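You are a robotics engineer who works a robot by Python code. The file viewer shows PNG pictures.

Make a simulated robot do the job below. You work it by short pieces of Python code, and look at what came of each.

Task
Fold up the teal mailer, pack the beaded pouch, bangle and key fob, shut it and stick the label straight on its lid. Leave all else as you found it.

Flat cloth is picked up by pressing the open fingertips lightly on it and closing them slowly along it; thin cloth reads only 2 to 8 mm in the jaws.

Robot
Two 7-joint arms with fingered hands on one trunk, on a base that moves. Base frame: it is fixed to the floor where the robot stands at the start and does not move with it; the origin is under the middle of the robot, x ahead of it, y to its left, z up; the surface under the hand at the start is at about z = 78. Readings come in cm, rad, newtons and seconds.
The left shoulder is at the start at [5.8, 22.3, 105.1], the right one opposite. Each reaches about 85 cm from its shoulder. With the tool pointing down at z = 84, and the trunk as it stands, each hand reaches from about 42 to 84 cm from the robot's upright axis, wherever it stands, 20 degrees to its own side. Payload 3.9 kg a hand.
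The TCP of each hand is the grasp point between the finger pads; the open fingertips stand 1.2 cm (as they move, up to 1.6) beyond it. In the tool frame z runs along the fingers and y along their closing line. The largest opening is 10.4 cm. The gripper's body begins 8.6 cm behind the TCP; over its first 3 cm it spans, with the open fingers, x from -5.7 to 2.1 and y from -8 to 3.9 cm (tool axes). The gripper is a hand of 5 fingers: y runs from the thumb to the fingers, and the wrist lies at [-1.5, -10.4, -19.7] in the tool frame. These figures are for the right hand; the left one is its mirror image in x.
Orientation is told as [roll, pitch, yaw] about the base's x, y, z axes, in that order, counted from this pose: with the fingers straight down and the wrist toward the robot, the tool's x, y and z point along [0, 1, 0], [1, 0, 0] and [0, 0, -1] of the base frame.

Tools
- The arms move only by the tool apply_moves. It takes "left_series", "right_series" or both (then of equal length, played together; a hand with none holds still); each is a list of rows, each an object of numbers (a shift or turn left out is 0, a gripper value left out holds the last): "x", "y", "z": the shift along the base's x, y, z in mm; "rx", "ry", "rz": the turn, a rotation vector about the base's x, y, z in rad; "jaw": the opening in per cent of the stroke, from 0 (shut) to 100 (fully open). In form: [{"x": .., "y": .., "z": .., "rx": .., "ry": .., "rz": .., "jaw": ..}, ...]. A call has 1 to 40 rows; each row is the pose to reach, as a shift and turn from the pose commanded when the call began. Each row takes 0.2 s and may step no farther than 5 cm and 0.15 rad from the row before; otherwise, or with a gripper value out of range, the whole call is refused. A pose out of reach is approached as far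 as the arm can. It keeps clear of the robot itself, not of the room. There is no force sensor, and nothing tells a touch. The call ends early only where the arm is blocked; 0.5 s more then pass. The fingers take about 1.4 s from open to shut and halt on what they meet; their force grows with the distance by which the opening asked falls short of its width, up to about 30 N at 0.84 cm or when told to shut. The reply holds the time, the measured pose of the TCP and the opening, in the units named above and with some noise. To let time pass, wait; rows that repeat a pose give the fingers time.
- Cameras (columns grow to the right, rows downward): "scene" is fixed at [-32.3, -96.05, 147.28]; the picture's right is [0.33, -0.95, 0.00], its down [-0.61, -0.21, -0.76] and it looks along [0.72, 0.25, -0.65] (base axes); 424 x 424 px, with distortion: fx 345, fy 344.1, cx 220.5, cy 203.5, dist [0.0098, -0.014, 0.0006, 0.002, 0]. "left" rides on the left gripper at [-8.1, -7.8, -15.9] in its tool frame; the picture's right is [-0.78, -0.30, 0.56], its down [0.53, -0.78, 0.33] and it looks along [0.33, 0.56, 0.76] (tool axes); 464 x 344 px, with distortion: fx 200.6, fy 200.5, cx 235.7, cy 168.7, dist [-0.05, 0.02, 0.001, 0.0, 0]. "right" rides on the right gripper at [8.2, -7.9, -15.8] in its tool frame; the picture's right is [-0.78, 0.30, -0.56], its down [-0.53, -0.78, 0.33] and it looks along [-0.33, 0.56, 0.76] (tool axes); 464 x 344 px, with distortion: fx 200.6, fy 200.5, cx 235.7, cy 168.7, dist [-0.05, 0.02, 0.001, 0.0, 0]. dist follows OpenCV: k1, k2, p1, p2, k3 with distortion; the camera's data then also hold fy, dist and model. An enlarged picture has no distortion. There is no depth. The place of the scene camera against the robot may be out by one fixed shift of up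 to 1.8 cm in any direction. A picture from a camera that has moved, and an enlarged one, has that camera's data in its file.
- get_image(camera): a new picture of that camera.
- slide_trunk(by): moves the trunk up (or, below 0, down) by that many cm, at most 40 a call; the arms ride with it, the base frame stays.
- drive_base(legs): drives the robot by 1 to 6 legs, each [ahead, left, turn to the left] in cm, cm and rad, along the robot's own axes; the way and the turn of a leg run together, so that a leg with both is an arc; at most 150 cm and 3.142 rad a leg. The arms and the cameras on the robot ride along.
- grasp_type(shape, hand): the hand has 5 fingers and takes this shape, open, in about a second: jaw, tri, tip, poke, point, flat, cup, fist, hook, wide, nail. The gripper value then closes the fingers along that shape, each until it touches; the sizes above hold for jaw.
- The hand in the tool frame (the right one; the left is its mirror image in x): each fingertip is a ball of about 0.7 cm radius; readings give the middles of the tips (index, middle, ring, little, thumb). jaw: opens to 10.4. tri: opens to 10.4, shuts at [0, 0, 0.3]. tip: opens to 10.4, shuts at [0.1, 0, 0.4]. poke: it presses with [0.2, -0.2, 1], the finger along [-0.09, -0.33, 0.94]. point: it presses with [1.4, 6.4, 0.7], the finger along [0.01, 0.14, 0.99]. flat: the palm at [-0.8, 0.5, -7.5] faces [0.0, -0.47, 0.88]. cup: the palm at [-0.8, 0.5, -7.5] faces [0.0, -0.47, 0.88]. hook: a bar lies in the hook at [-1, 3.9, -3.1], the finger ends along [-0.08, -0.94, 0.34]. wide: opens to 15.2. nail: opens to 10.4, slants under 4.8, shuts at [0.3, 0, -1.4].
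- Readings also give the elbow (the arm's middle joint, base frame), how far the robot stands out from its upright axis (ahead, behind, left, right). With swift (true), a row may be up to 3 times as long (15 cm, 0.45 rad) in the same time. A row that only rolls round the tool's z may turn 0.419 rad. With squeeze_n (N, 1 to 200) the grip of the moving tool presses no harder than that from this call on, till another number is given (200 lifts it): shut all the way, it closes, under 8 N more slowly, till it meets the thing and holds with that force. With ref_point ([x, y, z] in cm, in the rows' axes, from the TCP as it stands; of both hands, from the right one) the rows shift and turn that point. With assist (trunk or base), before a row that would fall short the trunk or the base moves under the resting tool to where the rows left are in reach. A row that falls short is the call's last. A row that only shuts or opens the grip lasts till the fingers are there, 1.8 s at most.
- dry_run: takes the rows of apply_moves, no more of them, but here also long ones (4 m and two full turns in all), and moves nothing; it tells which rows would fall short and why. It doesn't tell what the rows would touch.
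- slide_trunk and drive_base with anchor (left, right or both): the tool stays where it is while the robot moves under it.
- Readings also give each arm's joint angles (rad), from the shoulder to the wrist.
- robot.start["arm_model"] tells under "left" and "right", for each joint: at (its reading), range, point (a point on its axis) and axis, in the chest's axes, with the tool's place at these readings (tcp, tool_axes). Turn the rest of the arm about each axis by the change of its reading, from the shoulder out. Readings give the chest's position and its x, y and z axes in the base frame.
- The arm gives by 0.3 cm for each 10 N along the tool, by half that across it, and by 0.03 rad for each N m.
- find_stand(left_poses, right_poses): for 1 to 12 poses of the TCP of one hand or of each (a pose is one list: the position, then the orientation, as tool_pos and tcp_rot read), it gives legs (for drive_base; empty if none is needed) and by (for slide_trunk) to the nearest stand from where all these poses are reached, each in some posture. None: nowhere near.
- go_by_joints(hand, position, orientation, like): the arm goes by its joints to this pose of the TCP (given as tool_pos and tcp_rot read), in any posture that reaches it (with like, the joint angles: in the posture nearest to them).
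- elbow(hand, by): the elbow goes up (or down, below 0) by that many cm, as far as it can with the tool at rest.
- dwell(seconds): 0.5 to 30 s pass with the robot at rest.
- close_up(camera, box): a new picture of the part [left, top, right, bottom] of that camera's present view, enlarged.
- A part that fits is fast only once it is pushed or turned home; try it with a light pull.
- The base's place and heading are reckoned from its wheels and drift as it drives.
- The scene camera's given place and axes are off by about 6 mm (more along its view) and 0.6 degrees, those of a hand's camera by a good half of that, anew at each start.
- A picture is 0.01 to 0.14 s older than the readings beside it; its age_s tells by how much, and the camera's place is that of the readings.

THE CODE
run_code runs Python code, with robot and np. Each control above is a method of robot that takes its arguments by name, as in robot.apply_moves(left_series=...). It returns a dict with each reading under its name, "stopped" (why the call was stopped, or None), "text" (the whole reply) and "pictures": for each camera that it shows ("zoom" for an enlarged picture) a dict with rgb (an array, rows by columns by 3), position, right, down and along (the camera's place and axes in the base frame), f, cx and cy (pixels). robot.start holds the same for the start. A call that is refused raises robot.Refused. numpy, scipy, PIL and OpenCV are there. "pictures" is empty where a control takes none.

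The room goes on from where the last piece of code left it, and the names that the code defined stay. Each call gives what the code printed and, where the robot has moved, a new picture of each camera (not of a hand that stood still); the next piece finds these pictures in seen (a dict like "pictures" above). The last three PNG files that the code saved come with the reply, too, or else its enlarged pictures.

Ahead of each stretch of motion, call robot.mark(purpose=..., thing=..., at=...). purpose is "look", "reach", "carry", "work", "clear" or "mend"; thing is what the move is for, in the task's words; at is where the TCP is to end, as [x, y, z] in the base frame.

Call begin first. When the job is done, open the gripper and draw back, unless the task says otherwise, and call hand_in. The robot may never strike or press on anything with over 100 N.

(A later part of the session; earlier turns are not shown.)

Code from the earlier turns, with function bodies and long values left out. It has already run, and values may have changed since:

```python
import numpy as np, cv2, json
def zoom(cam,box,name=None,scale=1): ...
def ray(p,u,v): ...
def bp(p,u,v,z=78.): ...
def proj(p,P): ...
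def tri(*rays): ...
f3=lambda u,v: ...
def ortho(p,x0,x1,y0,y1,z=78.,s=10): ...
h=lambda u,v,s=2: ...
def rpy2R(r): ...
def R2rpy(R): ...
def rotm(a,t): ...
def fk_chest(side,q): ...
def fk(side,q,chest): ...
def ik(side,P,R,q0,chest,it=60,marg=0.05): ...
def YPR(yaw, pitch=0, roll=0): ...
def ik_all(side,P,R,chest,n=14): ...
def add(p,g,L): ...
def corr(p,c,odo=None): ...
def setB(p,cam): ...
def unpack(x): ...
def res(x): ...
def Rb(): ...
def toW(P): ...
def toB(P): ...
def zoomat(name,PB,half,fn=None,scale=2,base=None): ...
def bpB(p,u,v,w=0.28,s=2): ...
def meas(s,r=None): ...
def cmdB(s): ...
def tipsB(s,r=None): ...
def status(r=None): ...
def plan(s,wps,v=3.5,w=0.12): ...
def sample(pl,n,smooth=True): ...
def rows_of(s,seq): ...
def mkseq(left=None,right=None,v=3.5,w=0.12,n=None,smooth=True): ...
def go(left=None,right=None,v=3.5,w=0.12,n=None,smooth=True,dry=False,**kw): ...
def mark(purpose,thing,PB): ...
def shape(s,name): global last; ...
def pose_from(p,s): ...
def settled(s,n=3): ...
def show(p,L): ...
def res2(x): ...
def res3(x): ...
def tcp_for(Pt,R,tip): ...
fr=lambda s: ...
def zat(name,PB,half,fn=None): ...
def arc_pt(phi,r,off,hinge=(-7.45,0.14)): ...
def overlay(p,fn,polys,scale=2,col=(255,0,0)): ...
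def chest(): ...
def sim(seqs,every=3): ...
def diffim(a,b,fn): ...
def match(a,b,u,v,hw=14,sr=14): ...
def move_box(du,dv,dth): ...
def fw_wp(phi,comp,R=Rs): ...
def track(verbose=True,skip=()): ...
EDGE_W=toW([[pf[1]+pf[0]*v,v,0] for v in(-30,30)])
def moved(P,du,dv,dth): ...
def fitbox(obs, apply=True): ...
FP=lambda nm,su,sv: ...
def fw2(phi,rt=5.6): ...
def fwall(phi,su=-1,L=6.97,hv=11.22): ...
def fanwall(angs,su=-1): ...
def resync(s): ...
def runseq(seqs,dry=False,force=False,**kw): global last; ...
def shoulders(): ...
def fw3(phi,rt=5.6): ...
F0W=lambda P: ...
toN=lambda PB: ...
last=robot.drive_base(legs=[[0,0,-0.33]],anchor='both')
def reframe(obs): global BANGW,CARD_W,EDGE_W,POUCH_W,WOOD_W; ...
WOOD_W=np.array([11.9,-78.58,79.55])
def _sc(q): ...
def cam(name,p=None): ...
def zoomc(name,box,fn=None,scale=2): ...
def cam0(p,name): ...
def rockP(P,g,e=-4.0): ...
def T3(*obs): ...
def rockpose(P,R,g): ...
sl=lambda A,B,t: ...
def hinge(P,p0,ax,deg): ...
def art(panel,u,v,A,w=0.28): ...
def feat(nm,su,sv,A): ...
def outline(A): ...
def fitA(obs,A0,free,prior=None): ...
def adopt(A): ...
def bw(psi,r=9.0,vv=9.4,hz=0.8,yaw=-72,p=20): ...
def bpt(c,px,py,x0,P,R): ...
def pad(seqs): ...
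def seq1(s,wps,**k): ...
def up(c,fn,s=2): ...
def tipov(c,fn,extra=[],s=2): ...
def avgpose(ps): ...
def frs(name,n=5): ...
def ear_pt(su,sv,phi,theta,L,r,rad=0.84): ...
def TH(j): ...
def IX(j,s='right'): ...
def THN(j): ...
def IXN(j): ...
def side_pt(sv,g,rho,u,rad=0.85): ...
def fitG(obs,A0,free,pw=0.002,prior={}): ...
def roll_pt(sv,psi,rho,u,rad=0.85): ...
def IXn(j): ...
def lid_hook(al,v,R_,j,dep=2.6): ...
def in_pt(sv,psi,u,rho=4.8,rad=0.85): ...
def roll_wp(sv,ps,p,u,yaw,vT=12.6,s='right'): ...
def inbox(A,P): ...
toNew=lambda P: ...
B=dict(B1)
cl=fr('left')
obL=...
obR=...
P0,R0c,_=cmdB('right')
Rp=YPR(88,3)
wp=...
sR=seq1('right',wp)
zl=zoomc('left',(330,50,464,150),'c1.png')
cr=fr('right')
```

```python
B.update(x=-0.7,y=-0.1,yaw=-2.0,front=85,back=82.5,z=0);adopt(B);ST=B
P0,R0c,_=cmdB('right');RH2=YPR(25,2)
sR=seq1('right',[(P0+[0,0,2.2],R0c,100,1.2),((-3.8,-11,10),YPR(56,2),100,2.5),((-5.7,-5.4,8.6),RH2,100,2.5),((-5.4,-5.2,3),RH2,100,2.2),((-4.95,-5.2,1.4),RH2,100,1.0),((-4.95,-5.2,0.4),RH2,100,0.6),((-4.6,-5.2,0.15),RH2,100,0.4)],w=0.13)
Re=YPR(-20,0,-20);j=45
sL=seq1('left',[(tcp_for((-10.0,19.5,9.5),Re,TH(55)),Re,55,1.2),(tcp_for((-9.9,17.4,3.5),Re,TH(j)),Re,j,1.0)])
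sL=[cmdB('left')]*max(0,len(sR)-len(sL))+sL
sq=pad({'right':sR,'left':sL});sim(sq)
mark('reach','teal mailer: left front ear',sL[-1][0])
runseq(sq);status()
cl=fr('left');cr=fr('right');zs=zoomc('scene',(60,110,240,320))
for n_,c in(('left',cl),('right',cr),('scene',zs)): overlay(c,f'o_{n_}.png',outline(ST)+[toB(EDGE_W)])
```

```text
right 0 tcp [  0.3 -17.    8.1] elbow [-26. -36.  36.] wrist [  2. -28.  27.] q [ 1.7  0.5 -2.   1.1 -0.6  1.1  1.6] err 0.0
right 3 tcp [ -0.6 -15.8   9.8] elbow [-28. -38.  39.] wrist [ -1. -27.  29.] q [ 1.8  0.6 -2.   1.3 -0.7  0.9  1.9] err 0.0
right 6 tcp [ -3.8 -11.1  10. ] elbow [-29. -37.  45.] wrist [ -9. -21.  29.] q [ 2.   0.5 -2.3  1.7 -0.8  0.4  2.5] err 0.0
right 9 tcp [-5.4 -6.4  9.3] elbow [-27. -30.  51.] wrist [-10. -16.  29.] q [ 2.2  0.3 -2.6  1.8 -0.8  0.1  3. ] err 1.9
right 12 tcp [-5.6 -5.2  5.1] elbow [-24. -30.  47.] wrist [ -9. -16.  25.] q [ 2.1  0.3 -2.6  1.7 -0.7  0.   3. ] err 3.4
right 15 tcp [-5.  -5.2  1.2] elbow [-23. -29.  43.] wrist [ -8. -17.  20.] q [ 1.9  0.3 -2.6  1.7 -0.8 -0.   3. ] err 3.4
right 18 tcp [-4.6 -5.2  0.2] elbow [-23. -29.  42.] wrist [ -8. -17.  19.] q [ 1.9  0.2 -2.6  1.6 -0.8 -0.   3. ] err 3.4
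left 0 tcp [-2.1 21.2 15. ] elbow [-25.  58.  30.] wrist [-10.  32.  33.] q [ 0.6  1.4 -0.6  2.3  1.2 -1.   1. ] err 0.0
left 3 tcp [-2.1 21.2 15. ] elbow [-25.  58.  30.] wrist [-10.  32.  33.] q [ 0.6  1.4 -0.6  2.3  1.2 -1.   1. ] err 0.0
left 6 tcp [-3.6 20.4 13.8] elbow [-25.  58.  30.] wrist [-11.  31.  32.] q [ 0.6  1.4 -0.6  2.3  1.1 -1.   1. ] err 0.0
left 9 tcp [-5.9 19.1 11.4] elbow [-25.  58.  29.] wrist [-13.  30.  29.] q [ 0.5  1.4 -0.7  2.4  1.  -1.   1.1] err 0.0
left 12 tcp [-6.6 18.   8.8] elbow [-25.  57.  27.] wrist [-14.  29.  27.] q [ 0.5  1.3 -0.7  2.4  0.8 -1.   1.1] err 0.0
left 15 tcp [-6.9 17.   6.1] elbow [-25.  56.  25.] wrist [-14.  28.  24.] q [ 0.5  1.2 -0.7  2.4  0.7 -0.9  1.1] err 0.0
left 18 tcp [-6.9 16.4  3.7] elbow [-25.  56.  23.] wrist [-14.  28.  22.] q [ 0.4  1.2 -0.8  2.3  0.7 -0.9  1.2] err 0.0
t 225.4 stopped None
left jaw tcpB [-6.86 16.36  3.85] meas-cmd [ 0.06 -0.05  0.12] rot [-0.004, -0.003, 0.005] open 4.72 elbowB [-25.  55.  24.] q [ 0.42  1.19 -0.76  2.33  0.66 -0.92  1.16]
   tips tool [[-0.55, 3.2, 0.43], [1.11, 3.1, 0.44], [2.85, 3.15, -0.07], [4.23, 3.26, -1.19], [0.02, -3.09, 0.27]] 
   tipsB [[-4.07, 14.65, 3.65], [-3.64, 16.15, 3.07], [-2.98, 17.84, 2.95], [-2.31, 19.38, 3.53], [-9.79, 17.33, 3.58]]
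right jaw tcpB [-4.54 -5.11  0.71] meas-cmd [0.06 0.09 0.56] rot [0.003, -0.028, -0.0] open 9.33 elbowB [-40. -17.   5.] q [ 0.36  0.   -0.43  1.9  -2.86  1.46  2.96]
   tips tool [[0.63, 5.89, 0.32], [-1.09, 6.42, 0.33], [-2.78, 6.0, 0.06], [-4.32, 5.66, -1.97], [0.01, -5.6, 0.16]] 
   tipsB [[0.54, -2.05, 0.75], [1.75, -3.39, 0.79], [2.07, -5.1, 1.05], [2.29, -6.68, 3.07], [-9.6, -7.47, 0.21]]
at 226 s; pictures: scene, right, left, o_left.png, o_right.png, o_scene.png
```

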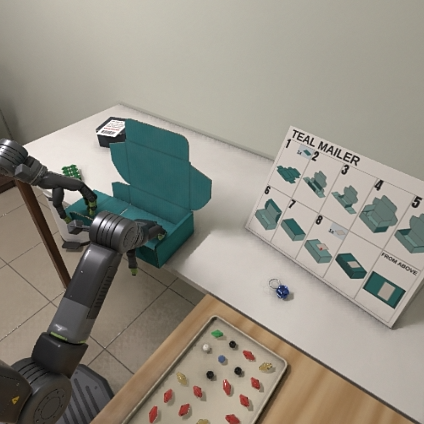

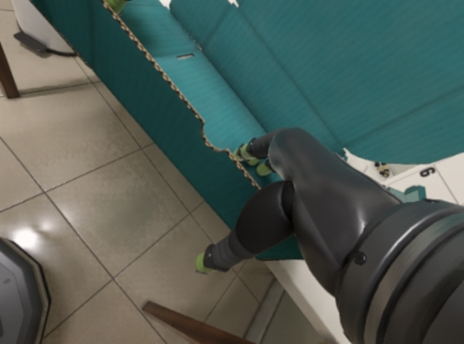

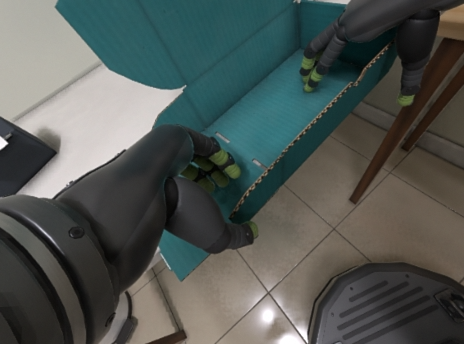

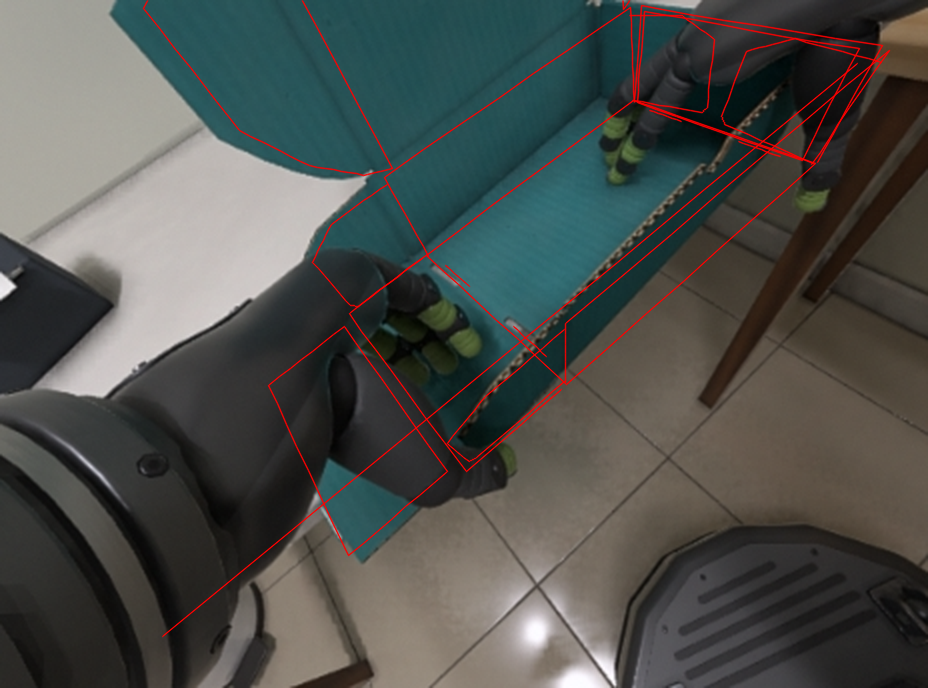

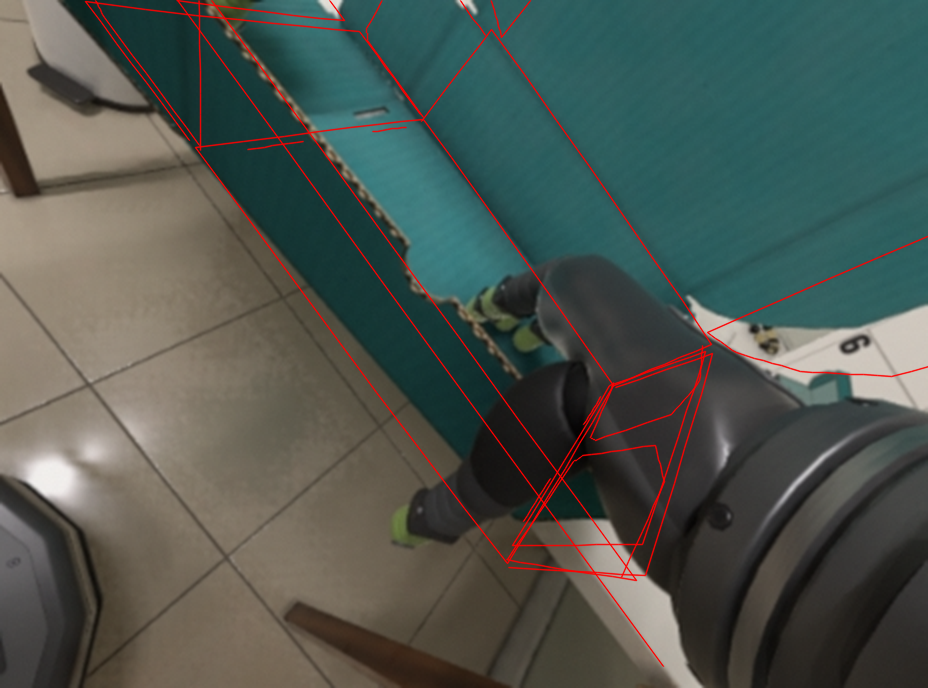

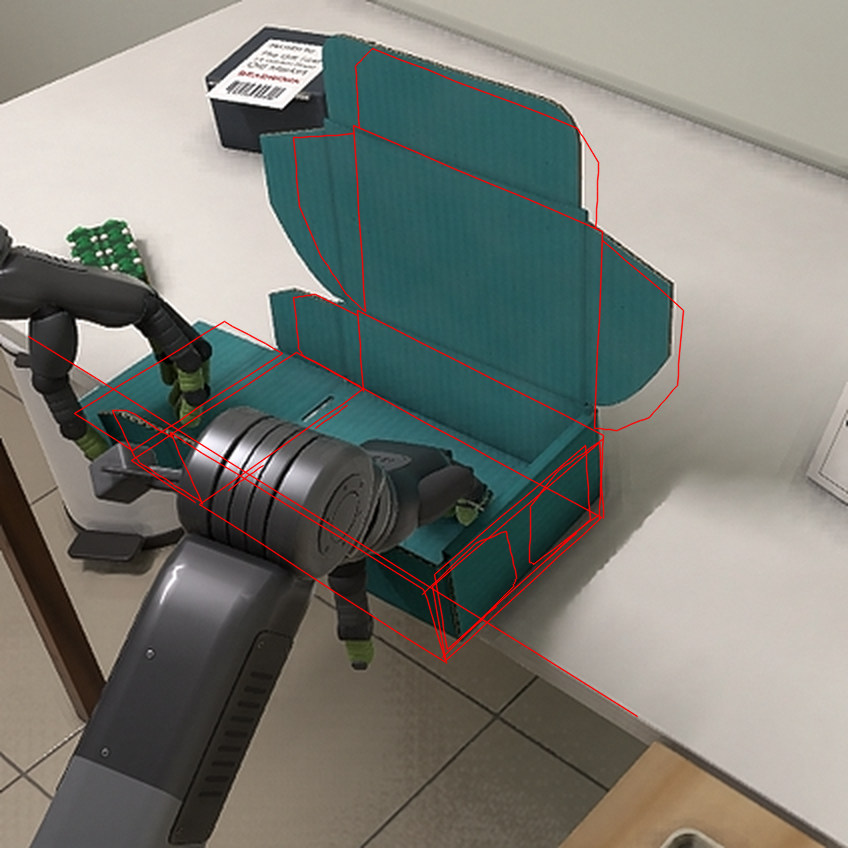

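```python
obL=[(cl,'base',5.41,10.86,.28,432,265),(cl,'base',-2.38,10.86,.28,506,319),(cl,'inner',-6.76,26.09,.28,362,562),(cl,'dust',25.95,16.53,.28,112,15),(cl,'fear',-12.63,18.11,.14,457,438),(cl,'front',-14.41,1.13,.14,697,167),(cl,'base',7.28,-10.9,.28,602,98),(cl,'back',14.41,11.22,.28,366,176),(cl,'base',-7.5,11.4,0,562,384)]
obR=[(cr,'base',5.41,10.86,.28,387,109),(cr,'base',2.38,10.86,.28,355,114),(cr,'front',-14.41,1.13,.14,408,245),(cr,'front',-14.41,-1.13,.14,456,302),(cr,'outer',-7.48,-11.7,0,515,518),(cr,'back',14.41,11.22,.28,466,12),(cr,'lid',14.6,-10.46,.28,688,297)]
obS=[(zs,'dust',25.95,16.53,.28,261,135),(zs,'dust',25.95,-16.53,.28,673,284),(zs,'inner',6.76,26.09,.28,199,321),(zs,'outer',-7.48,-11.7,0,457,637),(zs,'outer',7.48,-11.7,0,599,499),(zs,'bear',12.63,18.11,.28,271,294),(zs,'base',5.41,10.86,.28,331,398)]
for o_ in(obL,obR,obS): fitG(o_,ST,['x','y','yaw','front','back'])
B3=fitG(obL+obR+obS,ST,['x','y','yaw','front','back'])
print([inbox(B3,e) for e in toB(EDGE_W)],inbox(B3,toB(WOOD_W)))
for px,py in((260,570),(300,532),(321,510)): print('edge',inbox(B3,bpB(cl,px,py,0)))
print(last['text'])
```

```text
{'x': 1.62, 'y': 0.26, 'yaw': 5.07, 'front': 86.94, 'back': 80.57} res [0.09 0.08 0.08 0.26 0.18 0.1  0.22 0.33 0.5 ]
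{'x': 0.68, 'y': 1.16, 'yaw': 5.1, 'front': 85.91, 'back': 84.45} res [0.15 0.03 0.04 0.04 0.67 0.62 0.35]
{'x': 0.7, 'y': 1.24, 'yaw': 4.03, 'front': 85.0, 'back': 83.94} res [0.19 0.16 0.04 0.39 0.19 0.08 0.04]
{'x': 0.88, 'y': 0.98, 'yaw': 4.67, 'front': 86.65, 'back': 84.74} res [0.81 0.92 0.95 0.6  0.8  0.77 0.77 1.06 0.44 0.39 0.29 0.25 0.2  0.69 0.4  0.51 0.1  0.1  0.12 0.54 0.39 0.09 0.17]
[array([ -6.4 , -23.51,   0.  ]), array([-1.13, 36.36,  0.  ])] [ -7.71 -25.92   1.46]
edge [-2.38 30.26  0.  ]
edge [-2.39 27.4   0.  ]
edge [-2.29 25.8   0.  ]
time_s: 225.4
left_tool_pos: [21.68, -36.84, 81.94]
left_tcp_rot: [-0.352, -0.004, -0.631]
left_opening: 4.72
left_shape: jaw
left_fingertips: [[-0.55, 3.2, 0.43], [1.11, 3.1, 0.44], [2.85, 3.15, -0.07], [4.23, 3.26, -1.19], [0.02, -3.09, 0.27]]
left_joint angles: [0.415, 1.192, -0.764, 2.33, 0.656, -0.92, 1.159]
left_elbow: [15.36, 5.82, 101.65]
right_tool_pos: [17.82, -58.09, 78.8]
right_tcp_rot: [-0.009, -0.062, 0.149]
right_opening: 9.33
right_shape: jaw
right_fingertips: [[0.63, 5.89, 0.32], [-1.09, 6.42, 0.33], [-2.78, 6.0, 0.06], [-4.32, 5.66, -1.97], [0.01, -5.6, 0.16]]
right_joint angles: [0.358, 0.0, -0.428, 1.897, -2.862, 1.459, 2.955]
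right_elbow: [-19.74, -59.22, 82.66]
left joints allow a turn about the tool's z of: [0.524, -1.92]
right joints allow a turn about the tool's z of: [0.0, -6.283]
trunk travel left (down, up): [-25.4, 13.7]
robot x, y, heading: [-20.57, -33.65, -0.56]
stands out: [53.4, 39.2, 59.9, 28.2]
chest position: [-20.85, -32.81, 113.86]
chest axes: [[0.8442, -0.5316, -0.0683], [0.5328, 0.8463, -0.0014], [0.0586, -0.0352, 0.9977]]
at 226 s; pictures: none, as the robot has not moved
```

```python
z1=zoomc('left',(170,130,290,260));tipov(z1,'c1.png')
z2=zoomc('left',(280,30,430,130));tipov(z2,'c2.png')
z3=zoomc('scene',(65,160,125,220));tipov(z3,'c3.png')
```

```text
at 226 s; pictures: c1.png, c2.png, c3.png
```

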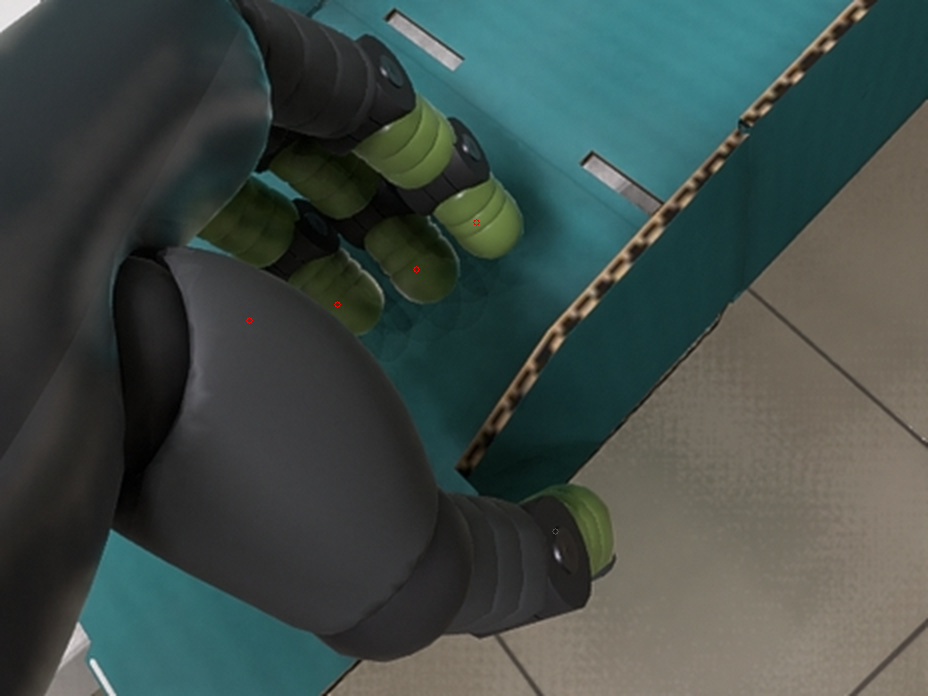

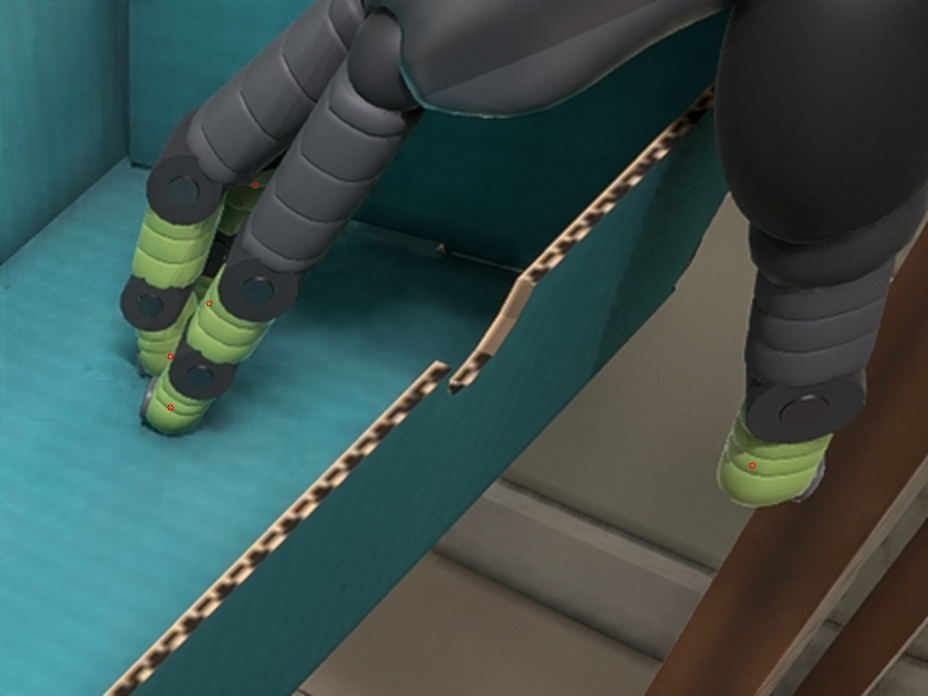

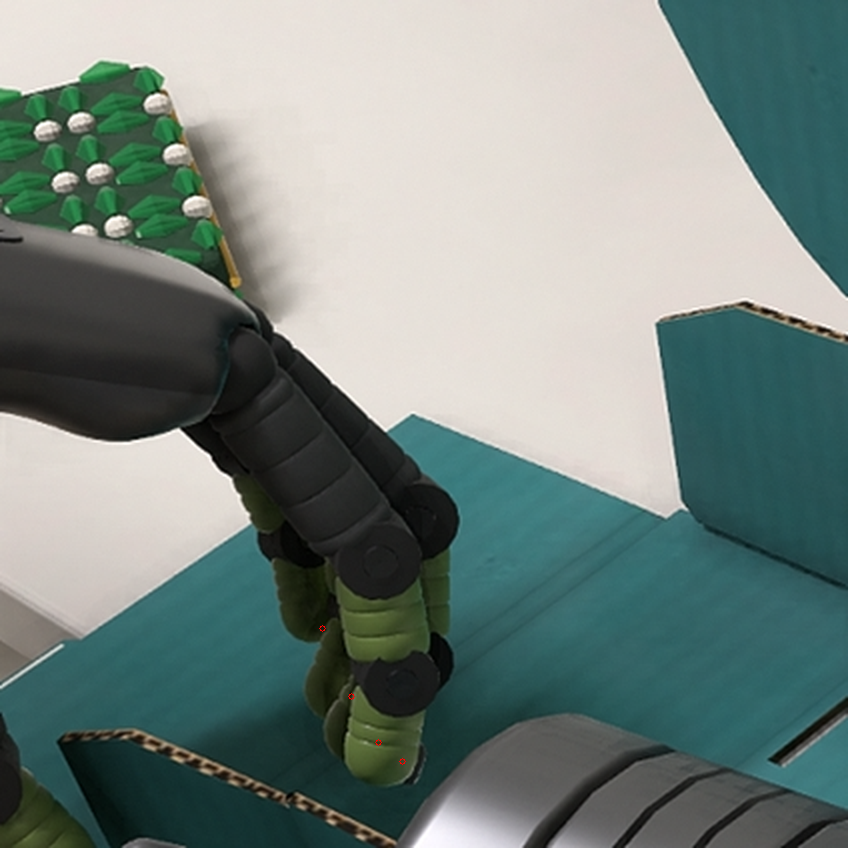

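```python
B3.update(x=1.35,y=0.5,yaw=4.95,front=86,back=82.5);adopt(B3);ST=B3
print(cmdB('left')[0],cmdB('right')[0])
Re=YPR(-22,0,-20);j=45;wp=[(tcp_for((-9.2,17.1,3.4),Re,TH(j)),Re,j,1.2)]
for t_,L in((0,5.9),(15,5.4),(30,5.1),(60,5.0),(90,5.0),(112,5.0),(129,5.0)):
    wp.append((tcp_for(ear_pt(-1,1,87,t_,L,3.3),Re,TH(j)),Re,j,1.2))
sL=seq1('left',wp);o=sim({'left':sL});assert max(x[2] for x in o['left'])<0.3
mark('work','teal mailer: left front ear',sL[-1][0])
runseq({'left':sL});status()
cl=fr('left');cr=fr('right');zs=zoomc('scene',(60,110,240,320));A=dict(ST);A['feL']=130
for n_,c in(('left',cl),('right',cr),('scene',zs)): overlay(c,f'o_{n_}.png',outline(A)+[toB(EDGE_W)])
```

```text
[-6.87 16.56  3.73] [-6.42 -5.17  0.15]
left 0 tcp [-6.4 16.1  3.6] elbow [-21.  57.  22.] wrist [-13.  28.  22.] q [ 0.4  1.1 -0.8  2.3  0.6 -1.   1.2] err 0.0
left 3 tcp [-3.1 15.1  3.8] elbow [-20.  55.  21.] wrist [-10.  27.  22.] q [ 0.5  1.1 -0.8  2.2  0.7 -1.   1.1] err 0.0
left 6 tcp [-0.4 12.8  3.9] elbow [-18.  52.  19.] wrist [-7. 24. 22.] q [ 0.6  1.  -0.8  2.1  0.7 -1.   1.1] err 0.0
left 9 tcp [0.3 9.3 3.9] elbow [-16.  49.  17.] wrist [-6. 21. 22.] q [ 0.7  0.9 -0.8  2.1  0.7 -1.1  1.1] err 0.0
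left 11 tcp [-0.2  7.6  3.9] elbow [-16.  47.  17.] wrist [-7. 19. 22.] q [ 0.7  0.8 -0.8  2.1  0.6 -1.2  1.1] err 0.0
t 229.1 stopped None
left jaw tcpB [-0.3   7.52  4.1 ] meas-cmd [-0.05 -0.09  0.2 ] rot [-0.005, -0.009, -0.001] open 4.72 elbowB [-16.  47.  17.] q [ 0.68  0.82 -0.86  2.07  0.63 -1.14  1.1 ]
   tips tool [[-0.55, 3.2, 0.43], [1.11, 3.1, 0.44], [2.85, 3.15, -0.07], [4.23, 3.26, -1.19], [-0.02, -3.05, 0.23]] 
   tipsB [[2.42, 5.7, 3.92], [2.92, 7.18, 3.34], [3.65, 8.83, 3.22], [4.37, 10.35, 3.8], [-3.16, 8.57, 3.86]]
right jaw tcpB [-6.05 -5.03  1.05] meas-cmd [0.37 0.13 0.9 ] rot [0.003, -0.036, 0.001] open 9.47 elbowB [-43. -14.   5.] q [ 0.36 -0.   -0.43  1.9  -2.86  1.46  2.95]
   tips tool [[0.59, 5.82, 0.24], [-1.1, 5.94, 0.37], [-2.78, 6.0, 0.06], [-4.32, 5.66, -1.97], [-0.02, -5.94, 0.09]] 
   tipsB [[-0.78, -2.48, 1.22], [-0.08, -4.02, 1.11], [0.53, -5.59, 1.44], [0.6, -7.18, 3.46], [-11.6, -7.09, 0.55]]
at 231 s; pictures: scene, right, left, o_left.png, o_right.png, o_scene.png
```

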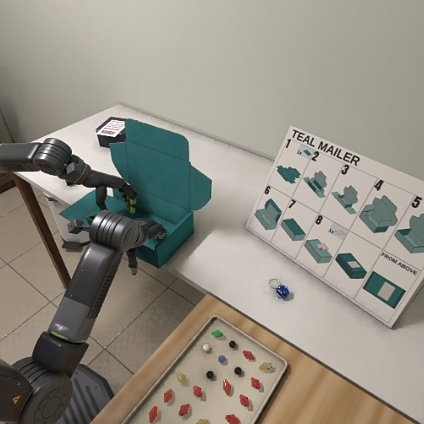

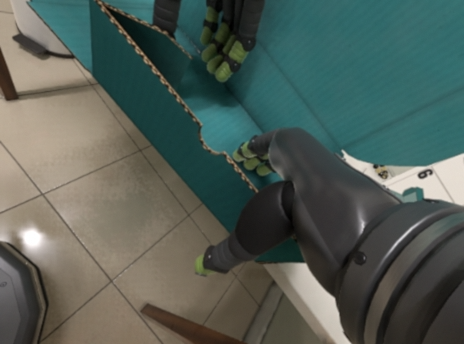

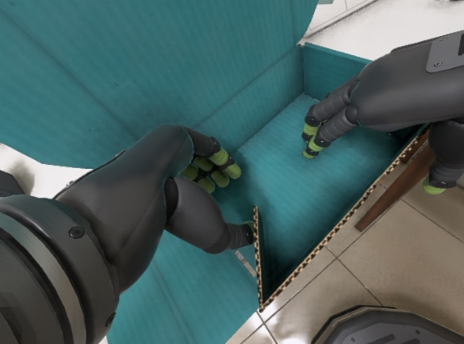

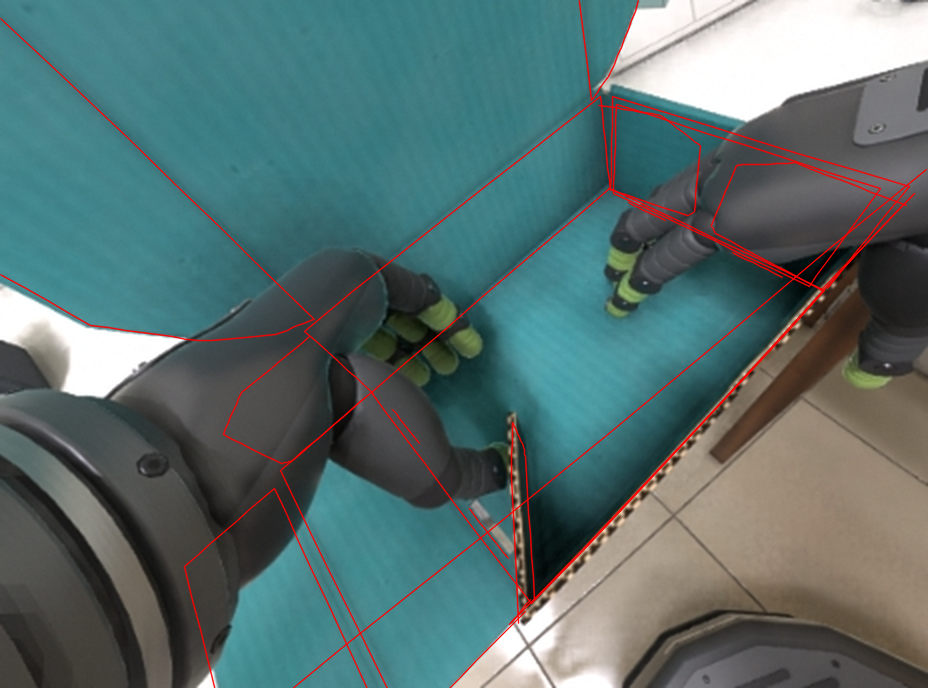

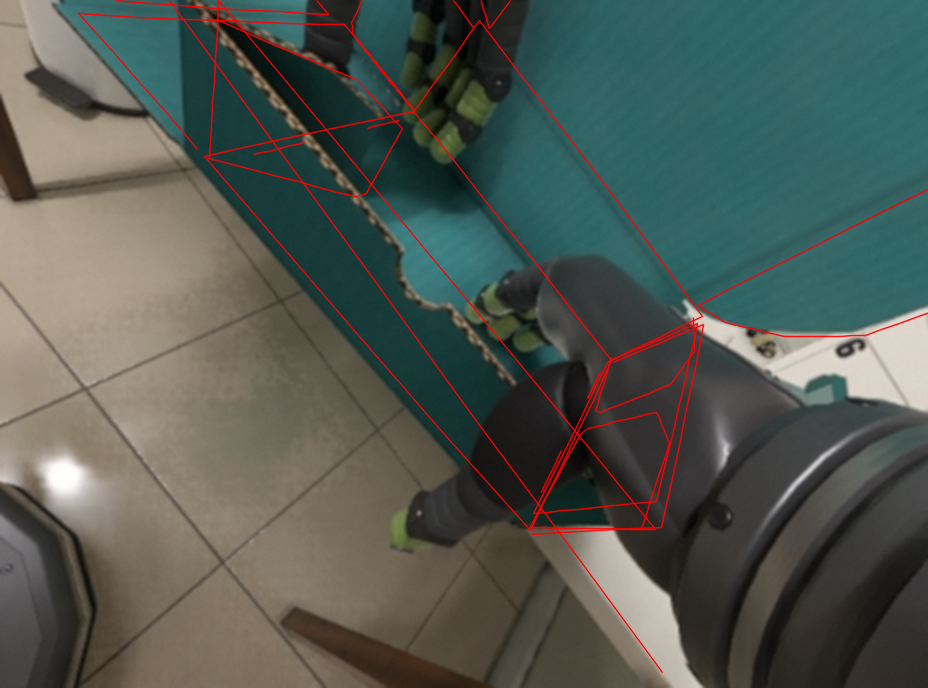

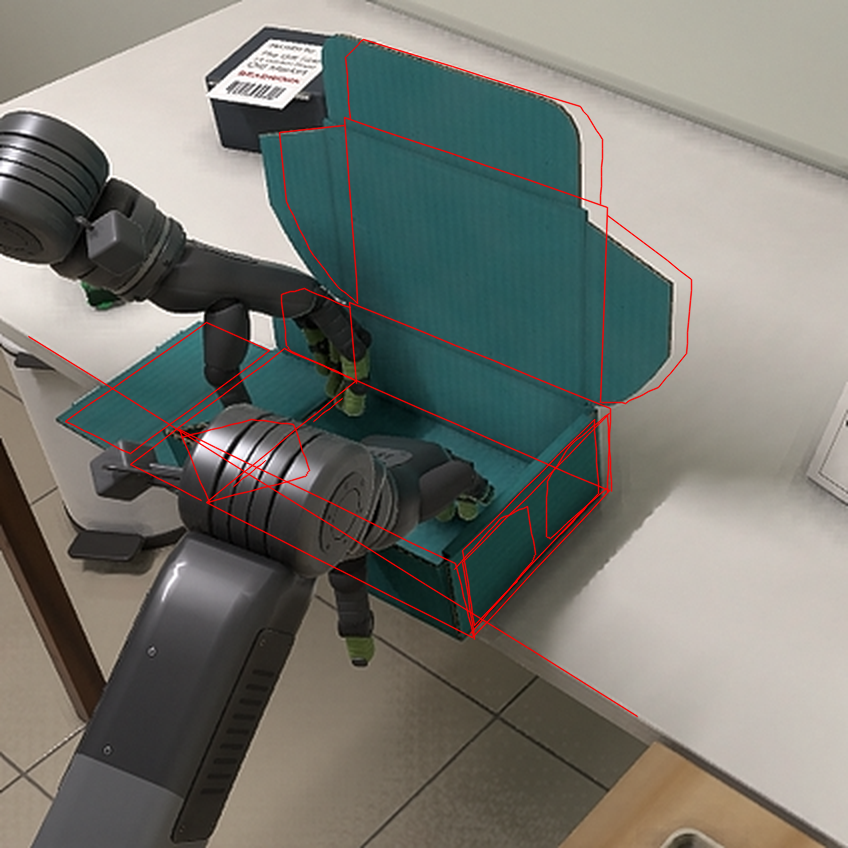

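```python
ST['feL']=75
Rk=YPR(-3,0,-28);j=27
wp=[(tcp_for((-1.8,13.5,4.3),YPR(-16,0,-22),TH(42)),YPR(-16,0,-22),42,2.0),
    (tcp_for((0.0,19.5,4.5),YPR(-9,0,-25),TH(34)),YPR(-9,0,-25),34,3),
    (tcp_for((7.2,21.5,3.8),Rk,IX(j,'left')),Rk,j,3),
    (tcp_for((9.7,20.3,3.2),Rk,IX(j,'left')),Rk,j,2),
    (tcp_for((9.7,17.3,3.1),Rk,IX(j,'left')),Rk,j,1.5)]
sL=seq1('left',wp);o=sim({'left':sL});assert max(x[2] for x in o['left'])<0.3
mark('reach','teal mailer: left back ear',sL[-1][0])
runseq({'left':sL});status()
cl=fr('left');overlay(cl,'o_left.png',outline(ST))
```

```text
left 0 tcp [-0.   8.3  4. ] elbow [-16.  48.  17.] wrist [-7. 20. 22.] q [ 0.7  0.8 -0.8  2.1  0.6 -1.1  1.1] err 0.0
left 3 tcp [ 1.5 14.7  4.6] elbow [-19.  54.  20.] wrist [-7. 26. 22.] q [ 0.6  1.  -0.7  2.1  0.7 -1.   1.2] err 0.0
left 6 tcp [ 5.2 22.3  3.8] elbow [-22.  58.  24.] wrist [-5. 33. 21.] q [ 0.4  1.2 -0.6  2.   0.7 -0.8  1.3] err 0.0
left 9 tcp [ 7.6 19.   3.2] elbow [-20.  55.  21.] wrist [-2. 30. 20.] q [ 0.5  1.1 -0.7  2.   0.7 -0.9  1.3] err 0.0
left 10 tcp [ 7.6 18.1  3.1] elbow [-19.  54.  20.] wrist [-2. 29. 20.] q [ 0.5  1.  -0.7  1.9  0.7 -0.9  1.3] err 0.0
t 235.1 stopped None
left jaw tcpB [ 7.64 17.98  3.25] meas-cmd [-0.   -0.13  0.11] rot [-0.003, 0.001, 0.0] open 2.74 elbowB [-20.  54.  20.] q [ 0.52  1.03 -0.68  1.94  0.69 -0.88  1.27]
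   tips tool [[-0.64, 2.15, 0.46], [1.12, 2.19, 0.39], [2.62, 2.13, -0.02], [4.35, 2.29, -1.21], [0.03, -2.22, 0.29]] 
   tipsB [[9.74, 17.09, 3.15], [9.86, 18.67, 2.38], [9.88, 20.19, 2.03], [10.15, 22.26, 2.26], [5.41, 17.99, 2.99]]
right jaw tcpB [-6.14 -5.1   0.99] meas-cmd [0.28 0.06 0.84] rot [0.003, -0.035, -0.0] open 9.42 elbowB [-43. -14.   5.] q [ 0.36  0.   -0.43  1.9  -2.86  1.45  2.95]
   tips tool [[0.59, 5.82, 0.24], [-1.12, 5.94, 0.31], [-2.78, 6.0, 0.06], [-4.32, 5.66, -1.97], [-0.02, -5.94, 0.09]] 
   tipsB [[-0.87, -2.56, 1.15], [-0.17, -4.12, 1.1], [0.44, -5.66, 1.37], [0.51, -7.26, 3.39], [-11.7, -7.15, 0.5]]
at 236 s; pictures: scene, left, o_left.png
```

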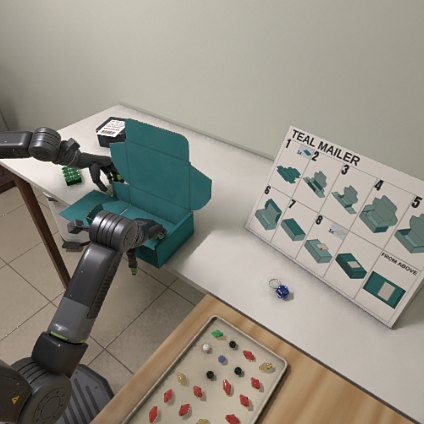

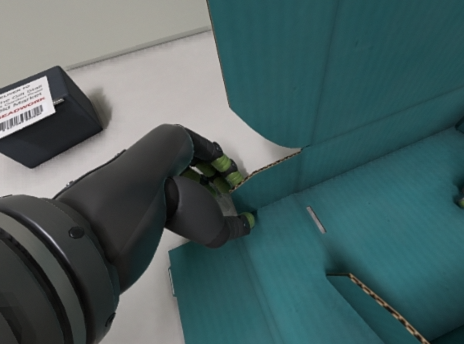

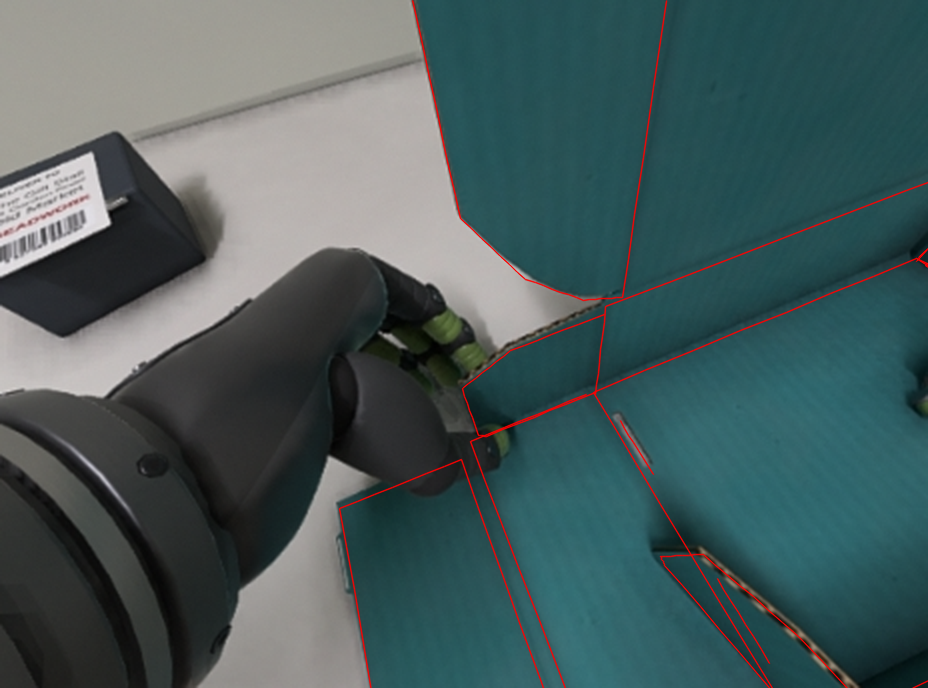

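```python
wp=[]
for t_,L,ph,j,yw,pt,r_ in((0,5.6,83,27,-3,0,3.4),(15,5.2,86,27,-3,0,3.4),(35,4.9,87,26,-3,0,3.4),(60,4.7,86,16,-6,2,3.4),(90,4.6,84,6,-12,4,3.4),(112,4.8,83,6,-12,6,3.4),(128,4.9,82,6,-12,7,3.4)):
    R_=YPR(yw,pt,-27);p_=ear_pt(1,1,ph,t_,L,r_);wp.append((tcp_for(p_,R_,IX(j,'left')),R_,j,1.2))
sL=seq1('left',wp);o=sim({'left':sL},6);assert max(x[2] for x in o['left'])<0.3
mark('work','teal mailer: left back ear',sL[-1][0])
runseq({'left':sL});status()
cl=fr('left');cr=fr('right');A=dict(ST);A['beL']=128
for n_,c in(('left',cl),('right',cr)): overlay(c,f'o_{n_}.png',outline(A)+[toB(EDGE_W)])
```

```text
left 0 tcp [ 7.1 17.8  3.3] elbow [-20.  54.  20.] wrist [-3. 29. 20.] q [ 0.5  1.  -0.7  2.   0.7 -0.9  1.3] err 0.0
left 6 tcp [ 2.4 13.7  3.9] elbow [-20.  53.  18.] wrist [-7. 26. 20.] q [ 0.5  1.  -0.7  2.1  0.5 -1.   1.3] err 0.0
left 10 tcp [2.7 9.7 4.1] elbow [-19.  50.  16.] wrist [-8. 22. 20.] q [ 0.5  0.8 -0.8  2.1  0.4 -1.   1.3] err 0.0
t 239.8 stopped None
left jaw tcpB [ 2.95 10.05  4.01] meas-cmd [ 0.28  0.35 -0.05] rot [0.015, -0.004, 0.021] open 1.22 elbowB [-19.  50.  16.] q [ 0.53  0.86 -0.76  2.09  0.38 -1.05  1.36]
   tips tool [[-0.39, 2.17, 0.53], [1.12, 0.51, -0.18], [2.71, 1.11, -0.05], [4.25, 1.33, -1.17], [-0.72, 0.11, -0.17]] 
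   tipsB [[5.04, 9.17, 3.95], [3.63, 11.05, 3.74], [4.49, 12.31, 2.99], [4.92, 14.15, 3.33], [2.93, 9.47, 4.5]]
right jaw tcpB [-6.29 -5.47  0.87] meas-cmd [ 0.13 -0.31  0.72] rot [0.003, -0.031, -0.008] open 9.29 elbowB [-43. -14.   5.] q [ 0.36  0.   -0.42  1.9  -2.86  1.46  2.96]
   tips tool [[0.59, 5.82, 0.24], [-0.85, 6.2, 0.36], [-2.78, 6.0, 0.06], [-4.32, 5.66, -1.97], [-0.02, -5.94, 0.09]] 
   tipsB [[-1.0, -2.96, 1.01], [-0.16, -4.19, 0.92], [0.28, -6.08, 1.23], [0.35, -7.68, 3.24], [-11.86, -7.48, 0.4]]
at 241 s; pictures: scene, left, o_left.png, o_right.png
```

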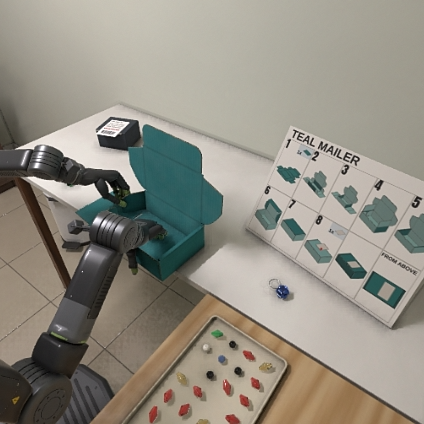

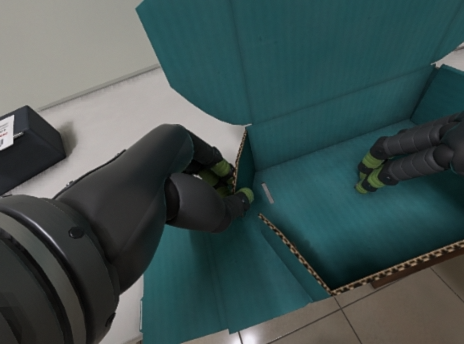

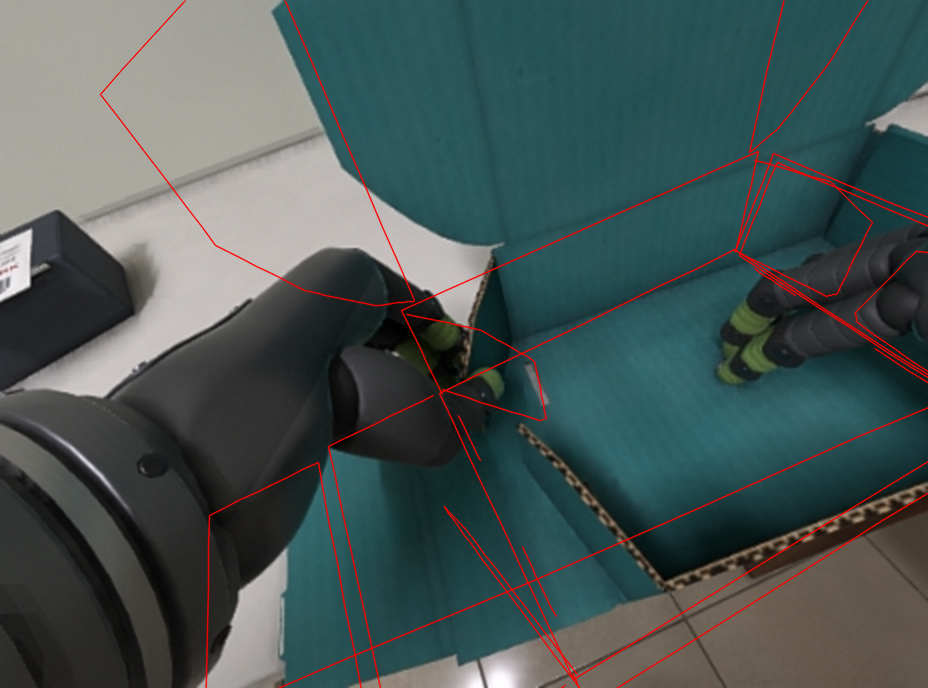

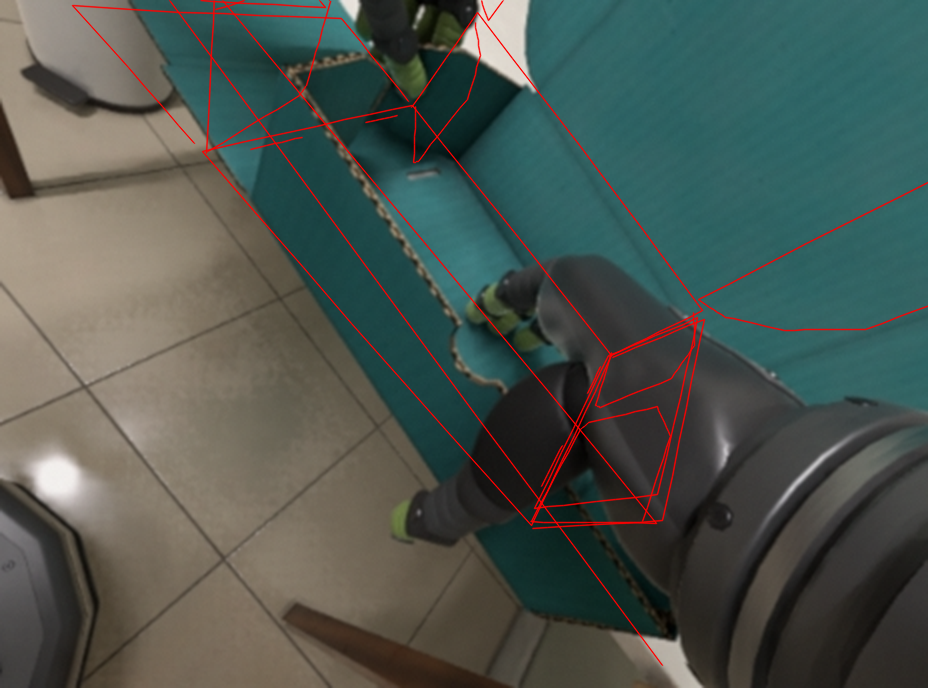

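```python
obL=[(cl,'front',-14.41,11.22,.14,666,586),(cl,'fear',-12.63,18.11,.14,520,426),(cl,'back',14.41,11.22,.28,495,250),(cl,'dust',25.95,16.53,.28,273,12),(cl,'dust',20.72,16.55,.28,342,170),(cl,'outer',-7.48,18.6,.28,457,665),(cl,'base',7.28,-10.9,.28,826,240),(cl,'base',2.38,10.86,.28,545,404),(cl,'base',5.41,10.86,.28,528,364)]
obR=[(cr,'base',5.41,10.86,.28,438,171),(cr,'base',2.38,10.86,.28,409,177),(cr,'front',-14.41,1.13,.14,458,322),(cr,'front',-14.41,-1.13,.14,503,385),(cr,'outer',-7.48,-11.7,0,528,608),(cr,'back',14.41,11.22,.28,526,88),(cr,'front',-14.41,11.22,.14,291,72),(cr,'bear',12.63,18.11,.14,422,46),(cr,'bear',13.94,15.67,.14,462,50)]
A0=dict(ST);A0.update(y=-4,yaw=-8,beL=55)
B1=fitG(obL,A0,['x','y','yaw','front','back','feL']);B2=fitG(obR,A0,['x','y','yaw','front','back','beL'])
B1['beL']=B2['beL']
print([inbox(B1,e) for e in toB(EDGE_W)],[inbox(B1,t) for t in tipsB('left')],[inbox(B1,t) for t in tipsB('right')])
z1=zoomc('left',(170,130,300,250),'c1.png');z2=zoomc('right',(150,0,290,100),'c2.png')
```

```text
{'x': -0.56, 'y': -4.25, 'yaw': -8.84, 'front': 87.44, 'back': 83.48, 'feL': 74.21} res [0.19 0.03 0.24 0.37 0.25 0.13 0.36 0.09 0.03]
{'x': -1.9, 'y': -3.48, 'yaw': -9.65, 'front': 92.23, 'back': 85.17, 'beL': 64.01} res [0.19 0.07 0.15 0.02 1.28 0.31 0.47 0.38 0.26]
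[array([ -3.44, -19.47,   0.  ]), array([-7.13, 40.51,  0.  ])] [array([ 3.47, 14.13,  3.95]), array([ 1.79, 15.76,  3.74]), array([ 2.45, 17.14,  2.99]), array([ 2.6 , 19.02,  3.33]), array([ 1.34, 14.1 ,  4.5 ])] [array([-0.63,  1.21,  1.01]), array([0.39, 0.12, 0.92]), array([ 1.12, -1.68,  1.23]), array([ 1.43, -3.24,  3.24]), array([-10.67,  -4.92,   0.4 ])]
at 244 s; pictures: c1.png, c2.png
```

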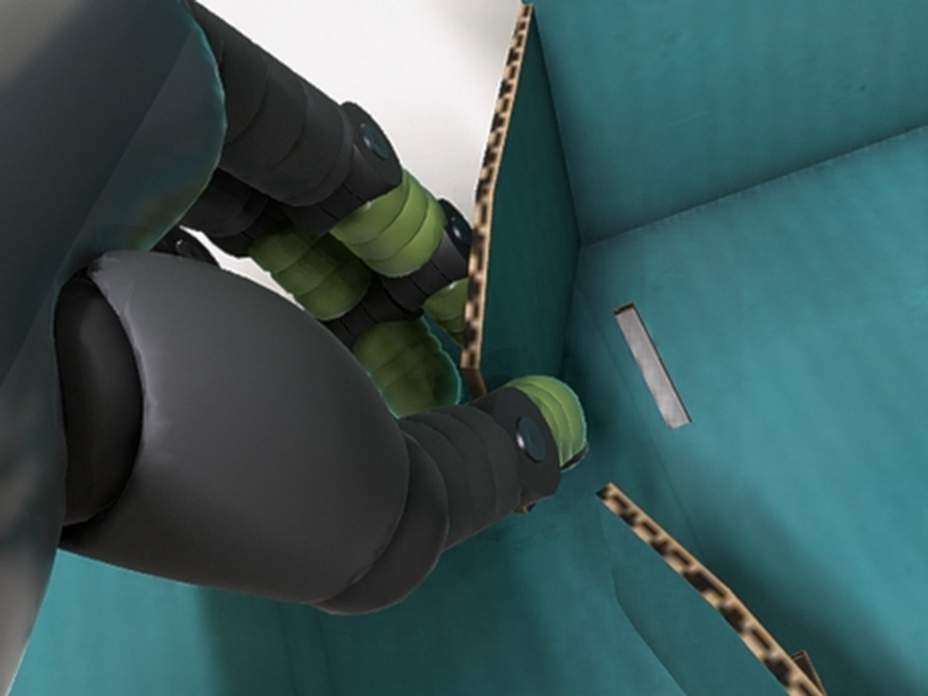

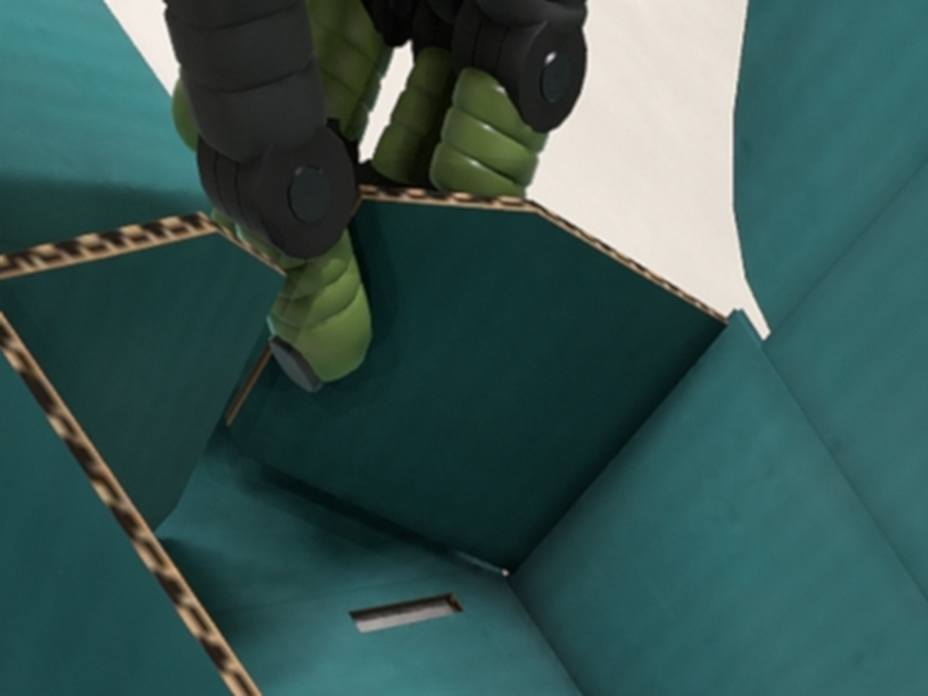

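```python
B1.update(x=-0.8,y=-4.1,yaw=-9.0);adopt(B1);ST=B1
Pl,Rl0,jl=cmdB('left');Pr_,Rr_,_=cmdB('right');print(Pl,Pr_)
Rz=rotm([0,0,1],np.radians(7.5))
sL=[(Pl+[0.1,0.2,0]*np.array(1.),Rl0,jl)]*1+[(Pl+[0.2,0.4,0],Rl0,jl)]
for k in np.linspace(0,1,7)[1:]:
    e=k*k*(3-2*k);sL.append((Pl+np.array([0.2,0.4,0])+e*np.array([-2.4,3.6,0]),rotm([0,0,1],np.radians(7.5*e))@Rl0,jl))
sL+= [sL[-1]]*3
sR=[(Pr_+[0,0,0.7],Rr_,100)]+[(Pr_+[0,0,1.3],Rr_,100)]*7+[(Pr_+[0,0,z_],Rr_,100) for z_ in(0.9,0.4,0.0)]
mark('mend','teal mailer (back over the table edge)',sL[-1][0])
runseq({'left':sL,'right':sR});status()
cl=fr('left');cr=fr('right');A=dict(ST);A.update(x=-0.5,y=3.4,yaw=7)
for n_,c in(('left',cl),('right',cr)): overlay(c,f'o_{n_}.png',outline(A)+[toB(EDGE_W)])
```

```text
[ 1.26 14.17  4.06] [-5.38 -1.93  0.15]
t 248.1 stopped None
left jaw tcpB [-1.03 18.14  4.06] meas-cmd [-0.09 -0.02  0.  ] rot [0.001, -0.0, 0.003] open 0.55 elbowB [-29.  53.  17.] q [ 0.39  0.95 -0.69  2.21  0.3  -1.08  1.51]
   tips tool [[-0.67, 1.16, 0.35], [1.07, 0.96, 0.44], [2.72, 0.5, -0.03], [4.29, 0.73, -1.26], [-0.13, -1.11, 0.27]] 
   tipsB [[0.22, 17.55, 4.18], [-0.09, 19.03, 3.29], [-0.74, 20.64, 2.91], [-0.82, 22.61, 3.32], [-2.07, 17.76, 3.76]]
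right jaw tcpB [-5.3  -1.94  0.87] meas-cmd [ 0.08 -0.01  0.72] rot [0.005, -0.032, -0.001] open 9.61 elbowB [-40. -16.   4.] q [ 0.36 -0.   -0.43  1.9  -2.87  1.46  2.96]
   tips tool [[0.59, 5.82, 0.24], [-1.1, 5.87, 0.45], [-2.78, 6.0, 0.06], [-4.32, 5.66, -1.97], [0.08, -5.99, 0.22]] 
   tipsB [[-0.49, 1.4, 1.01], [0.38, -0.05, 0.82], [1.28, -1.47, 1.23], [1.61, -3.02, 3.26], [-10.56, -4.76, 0.26]]
at 250 s; pictures: scene, right, left, o_left.png, o_right.png
```

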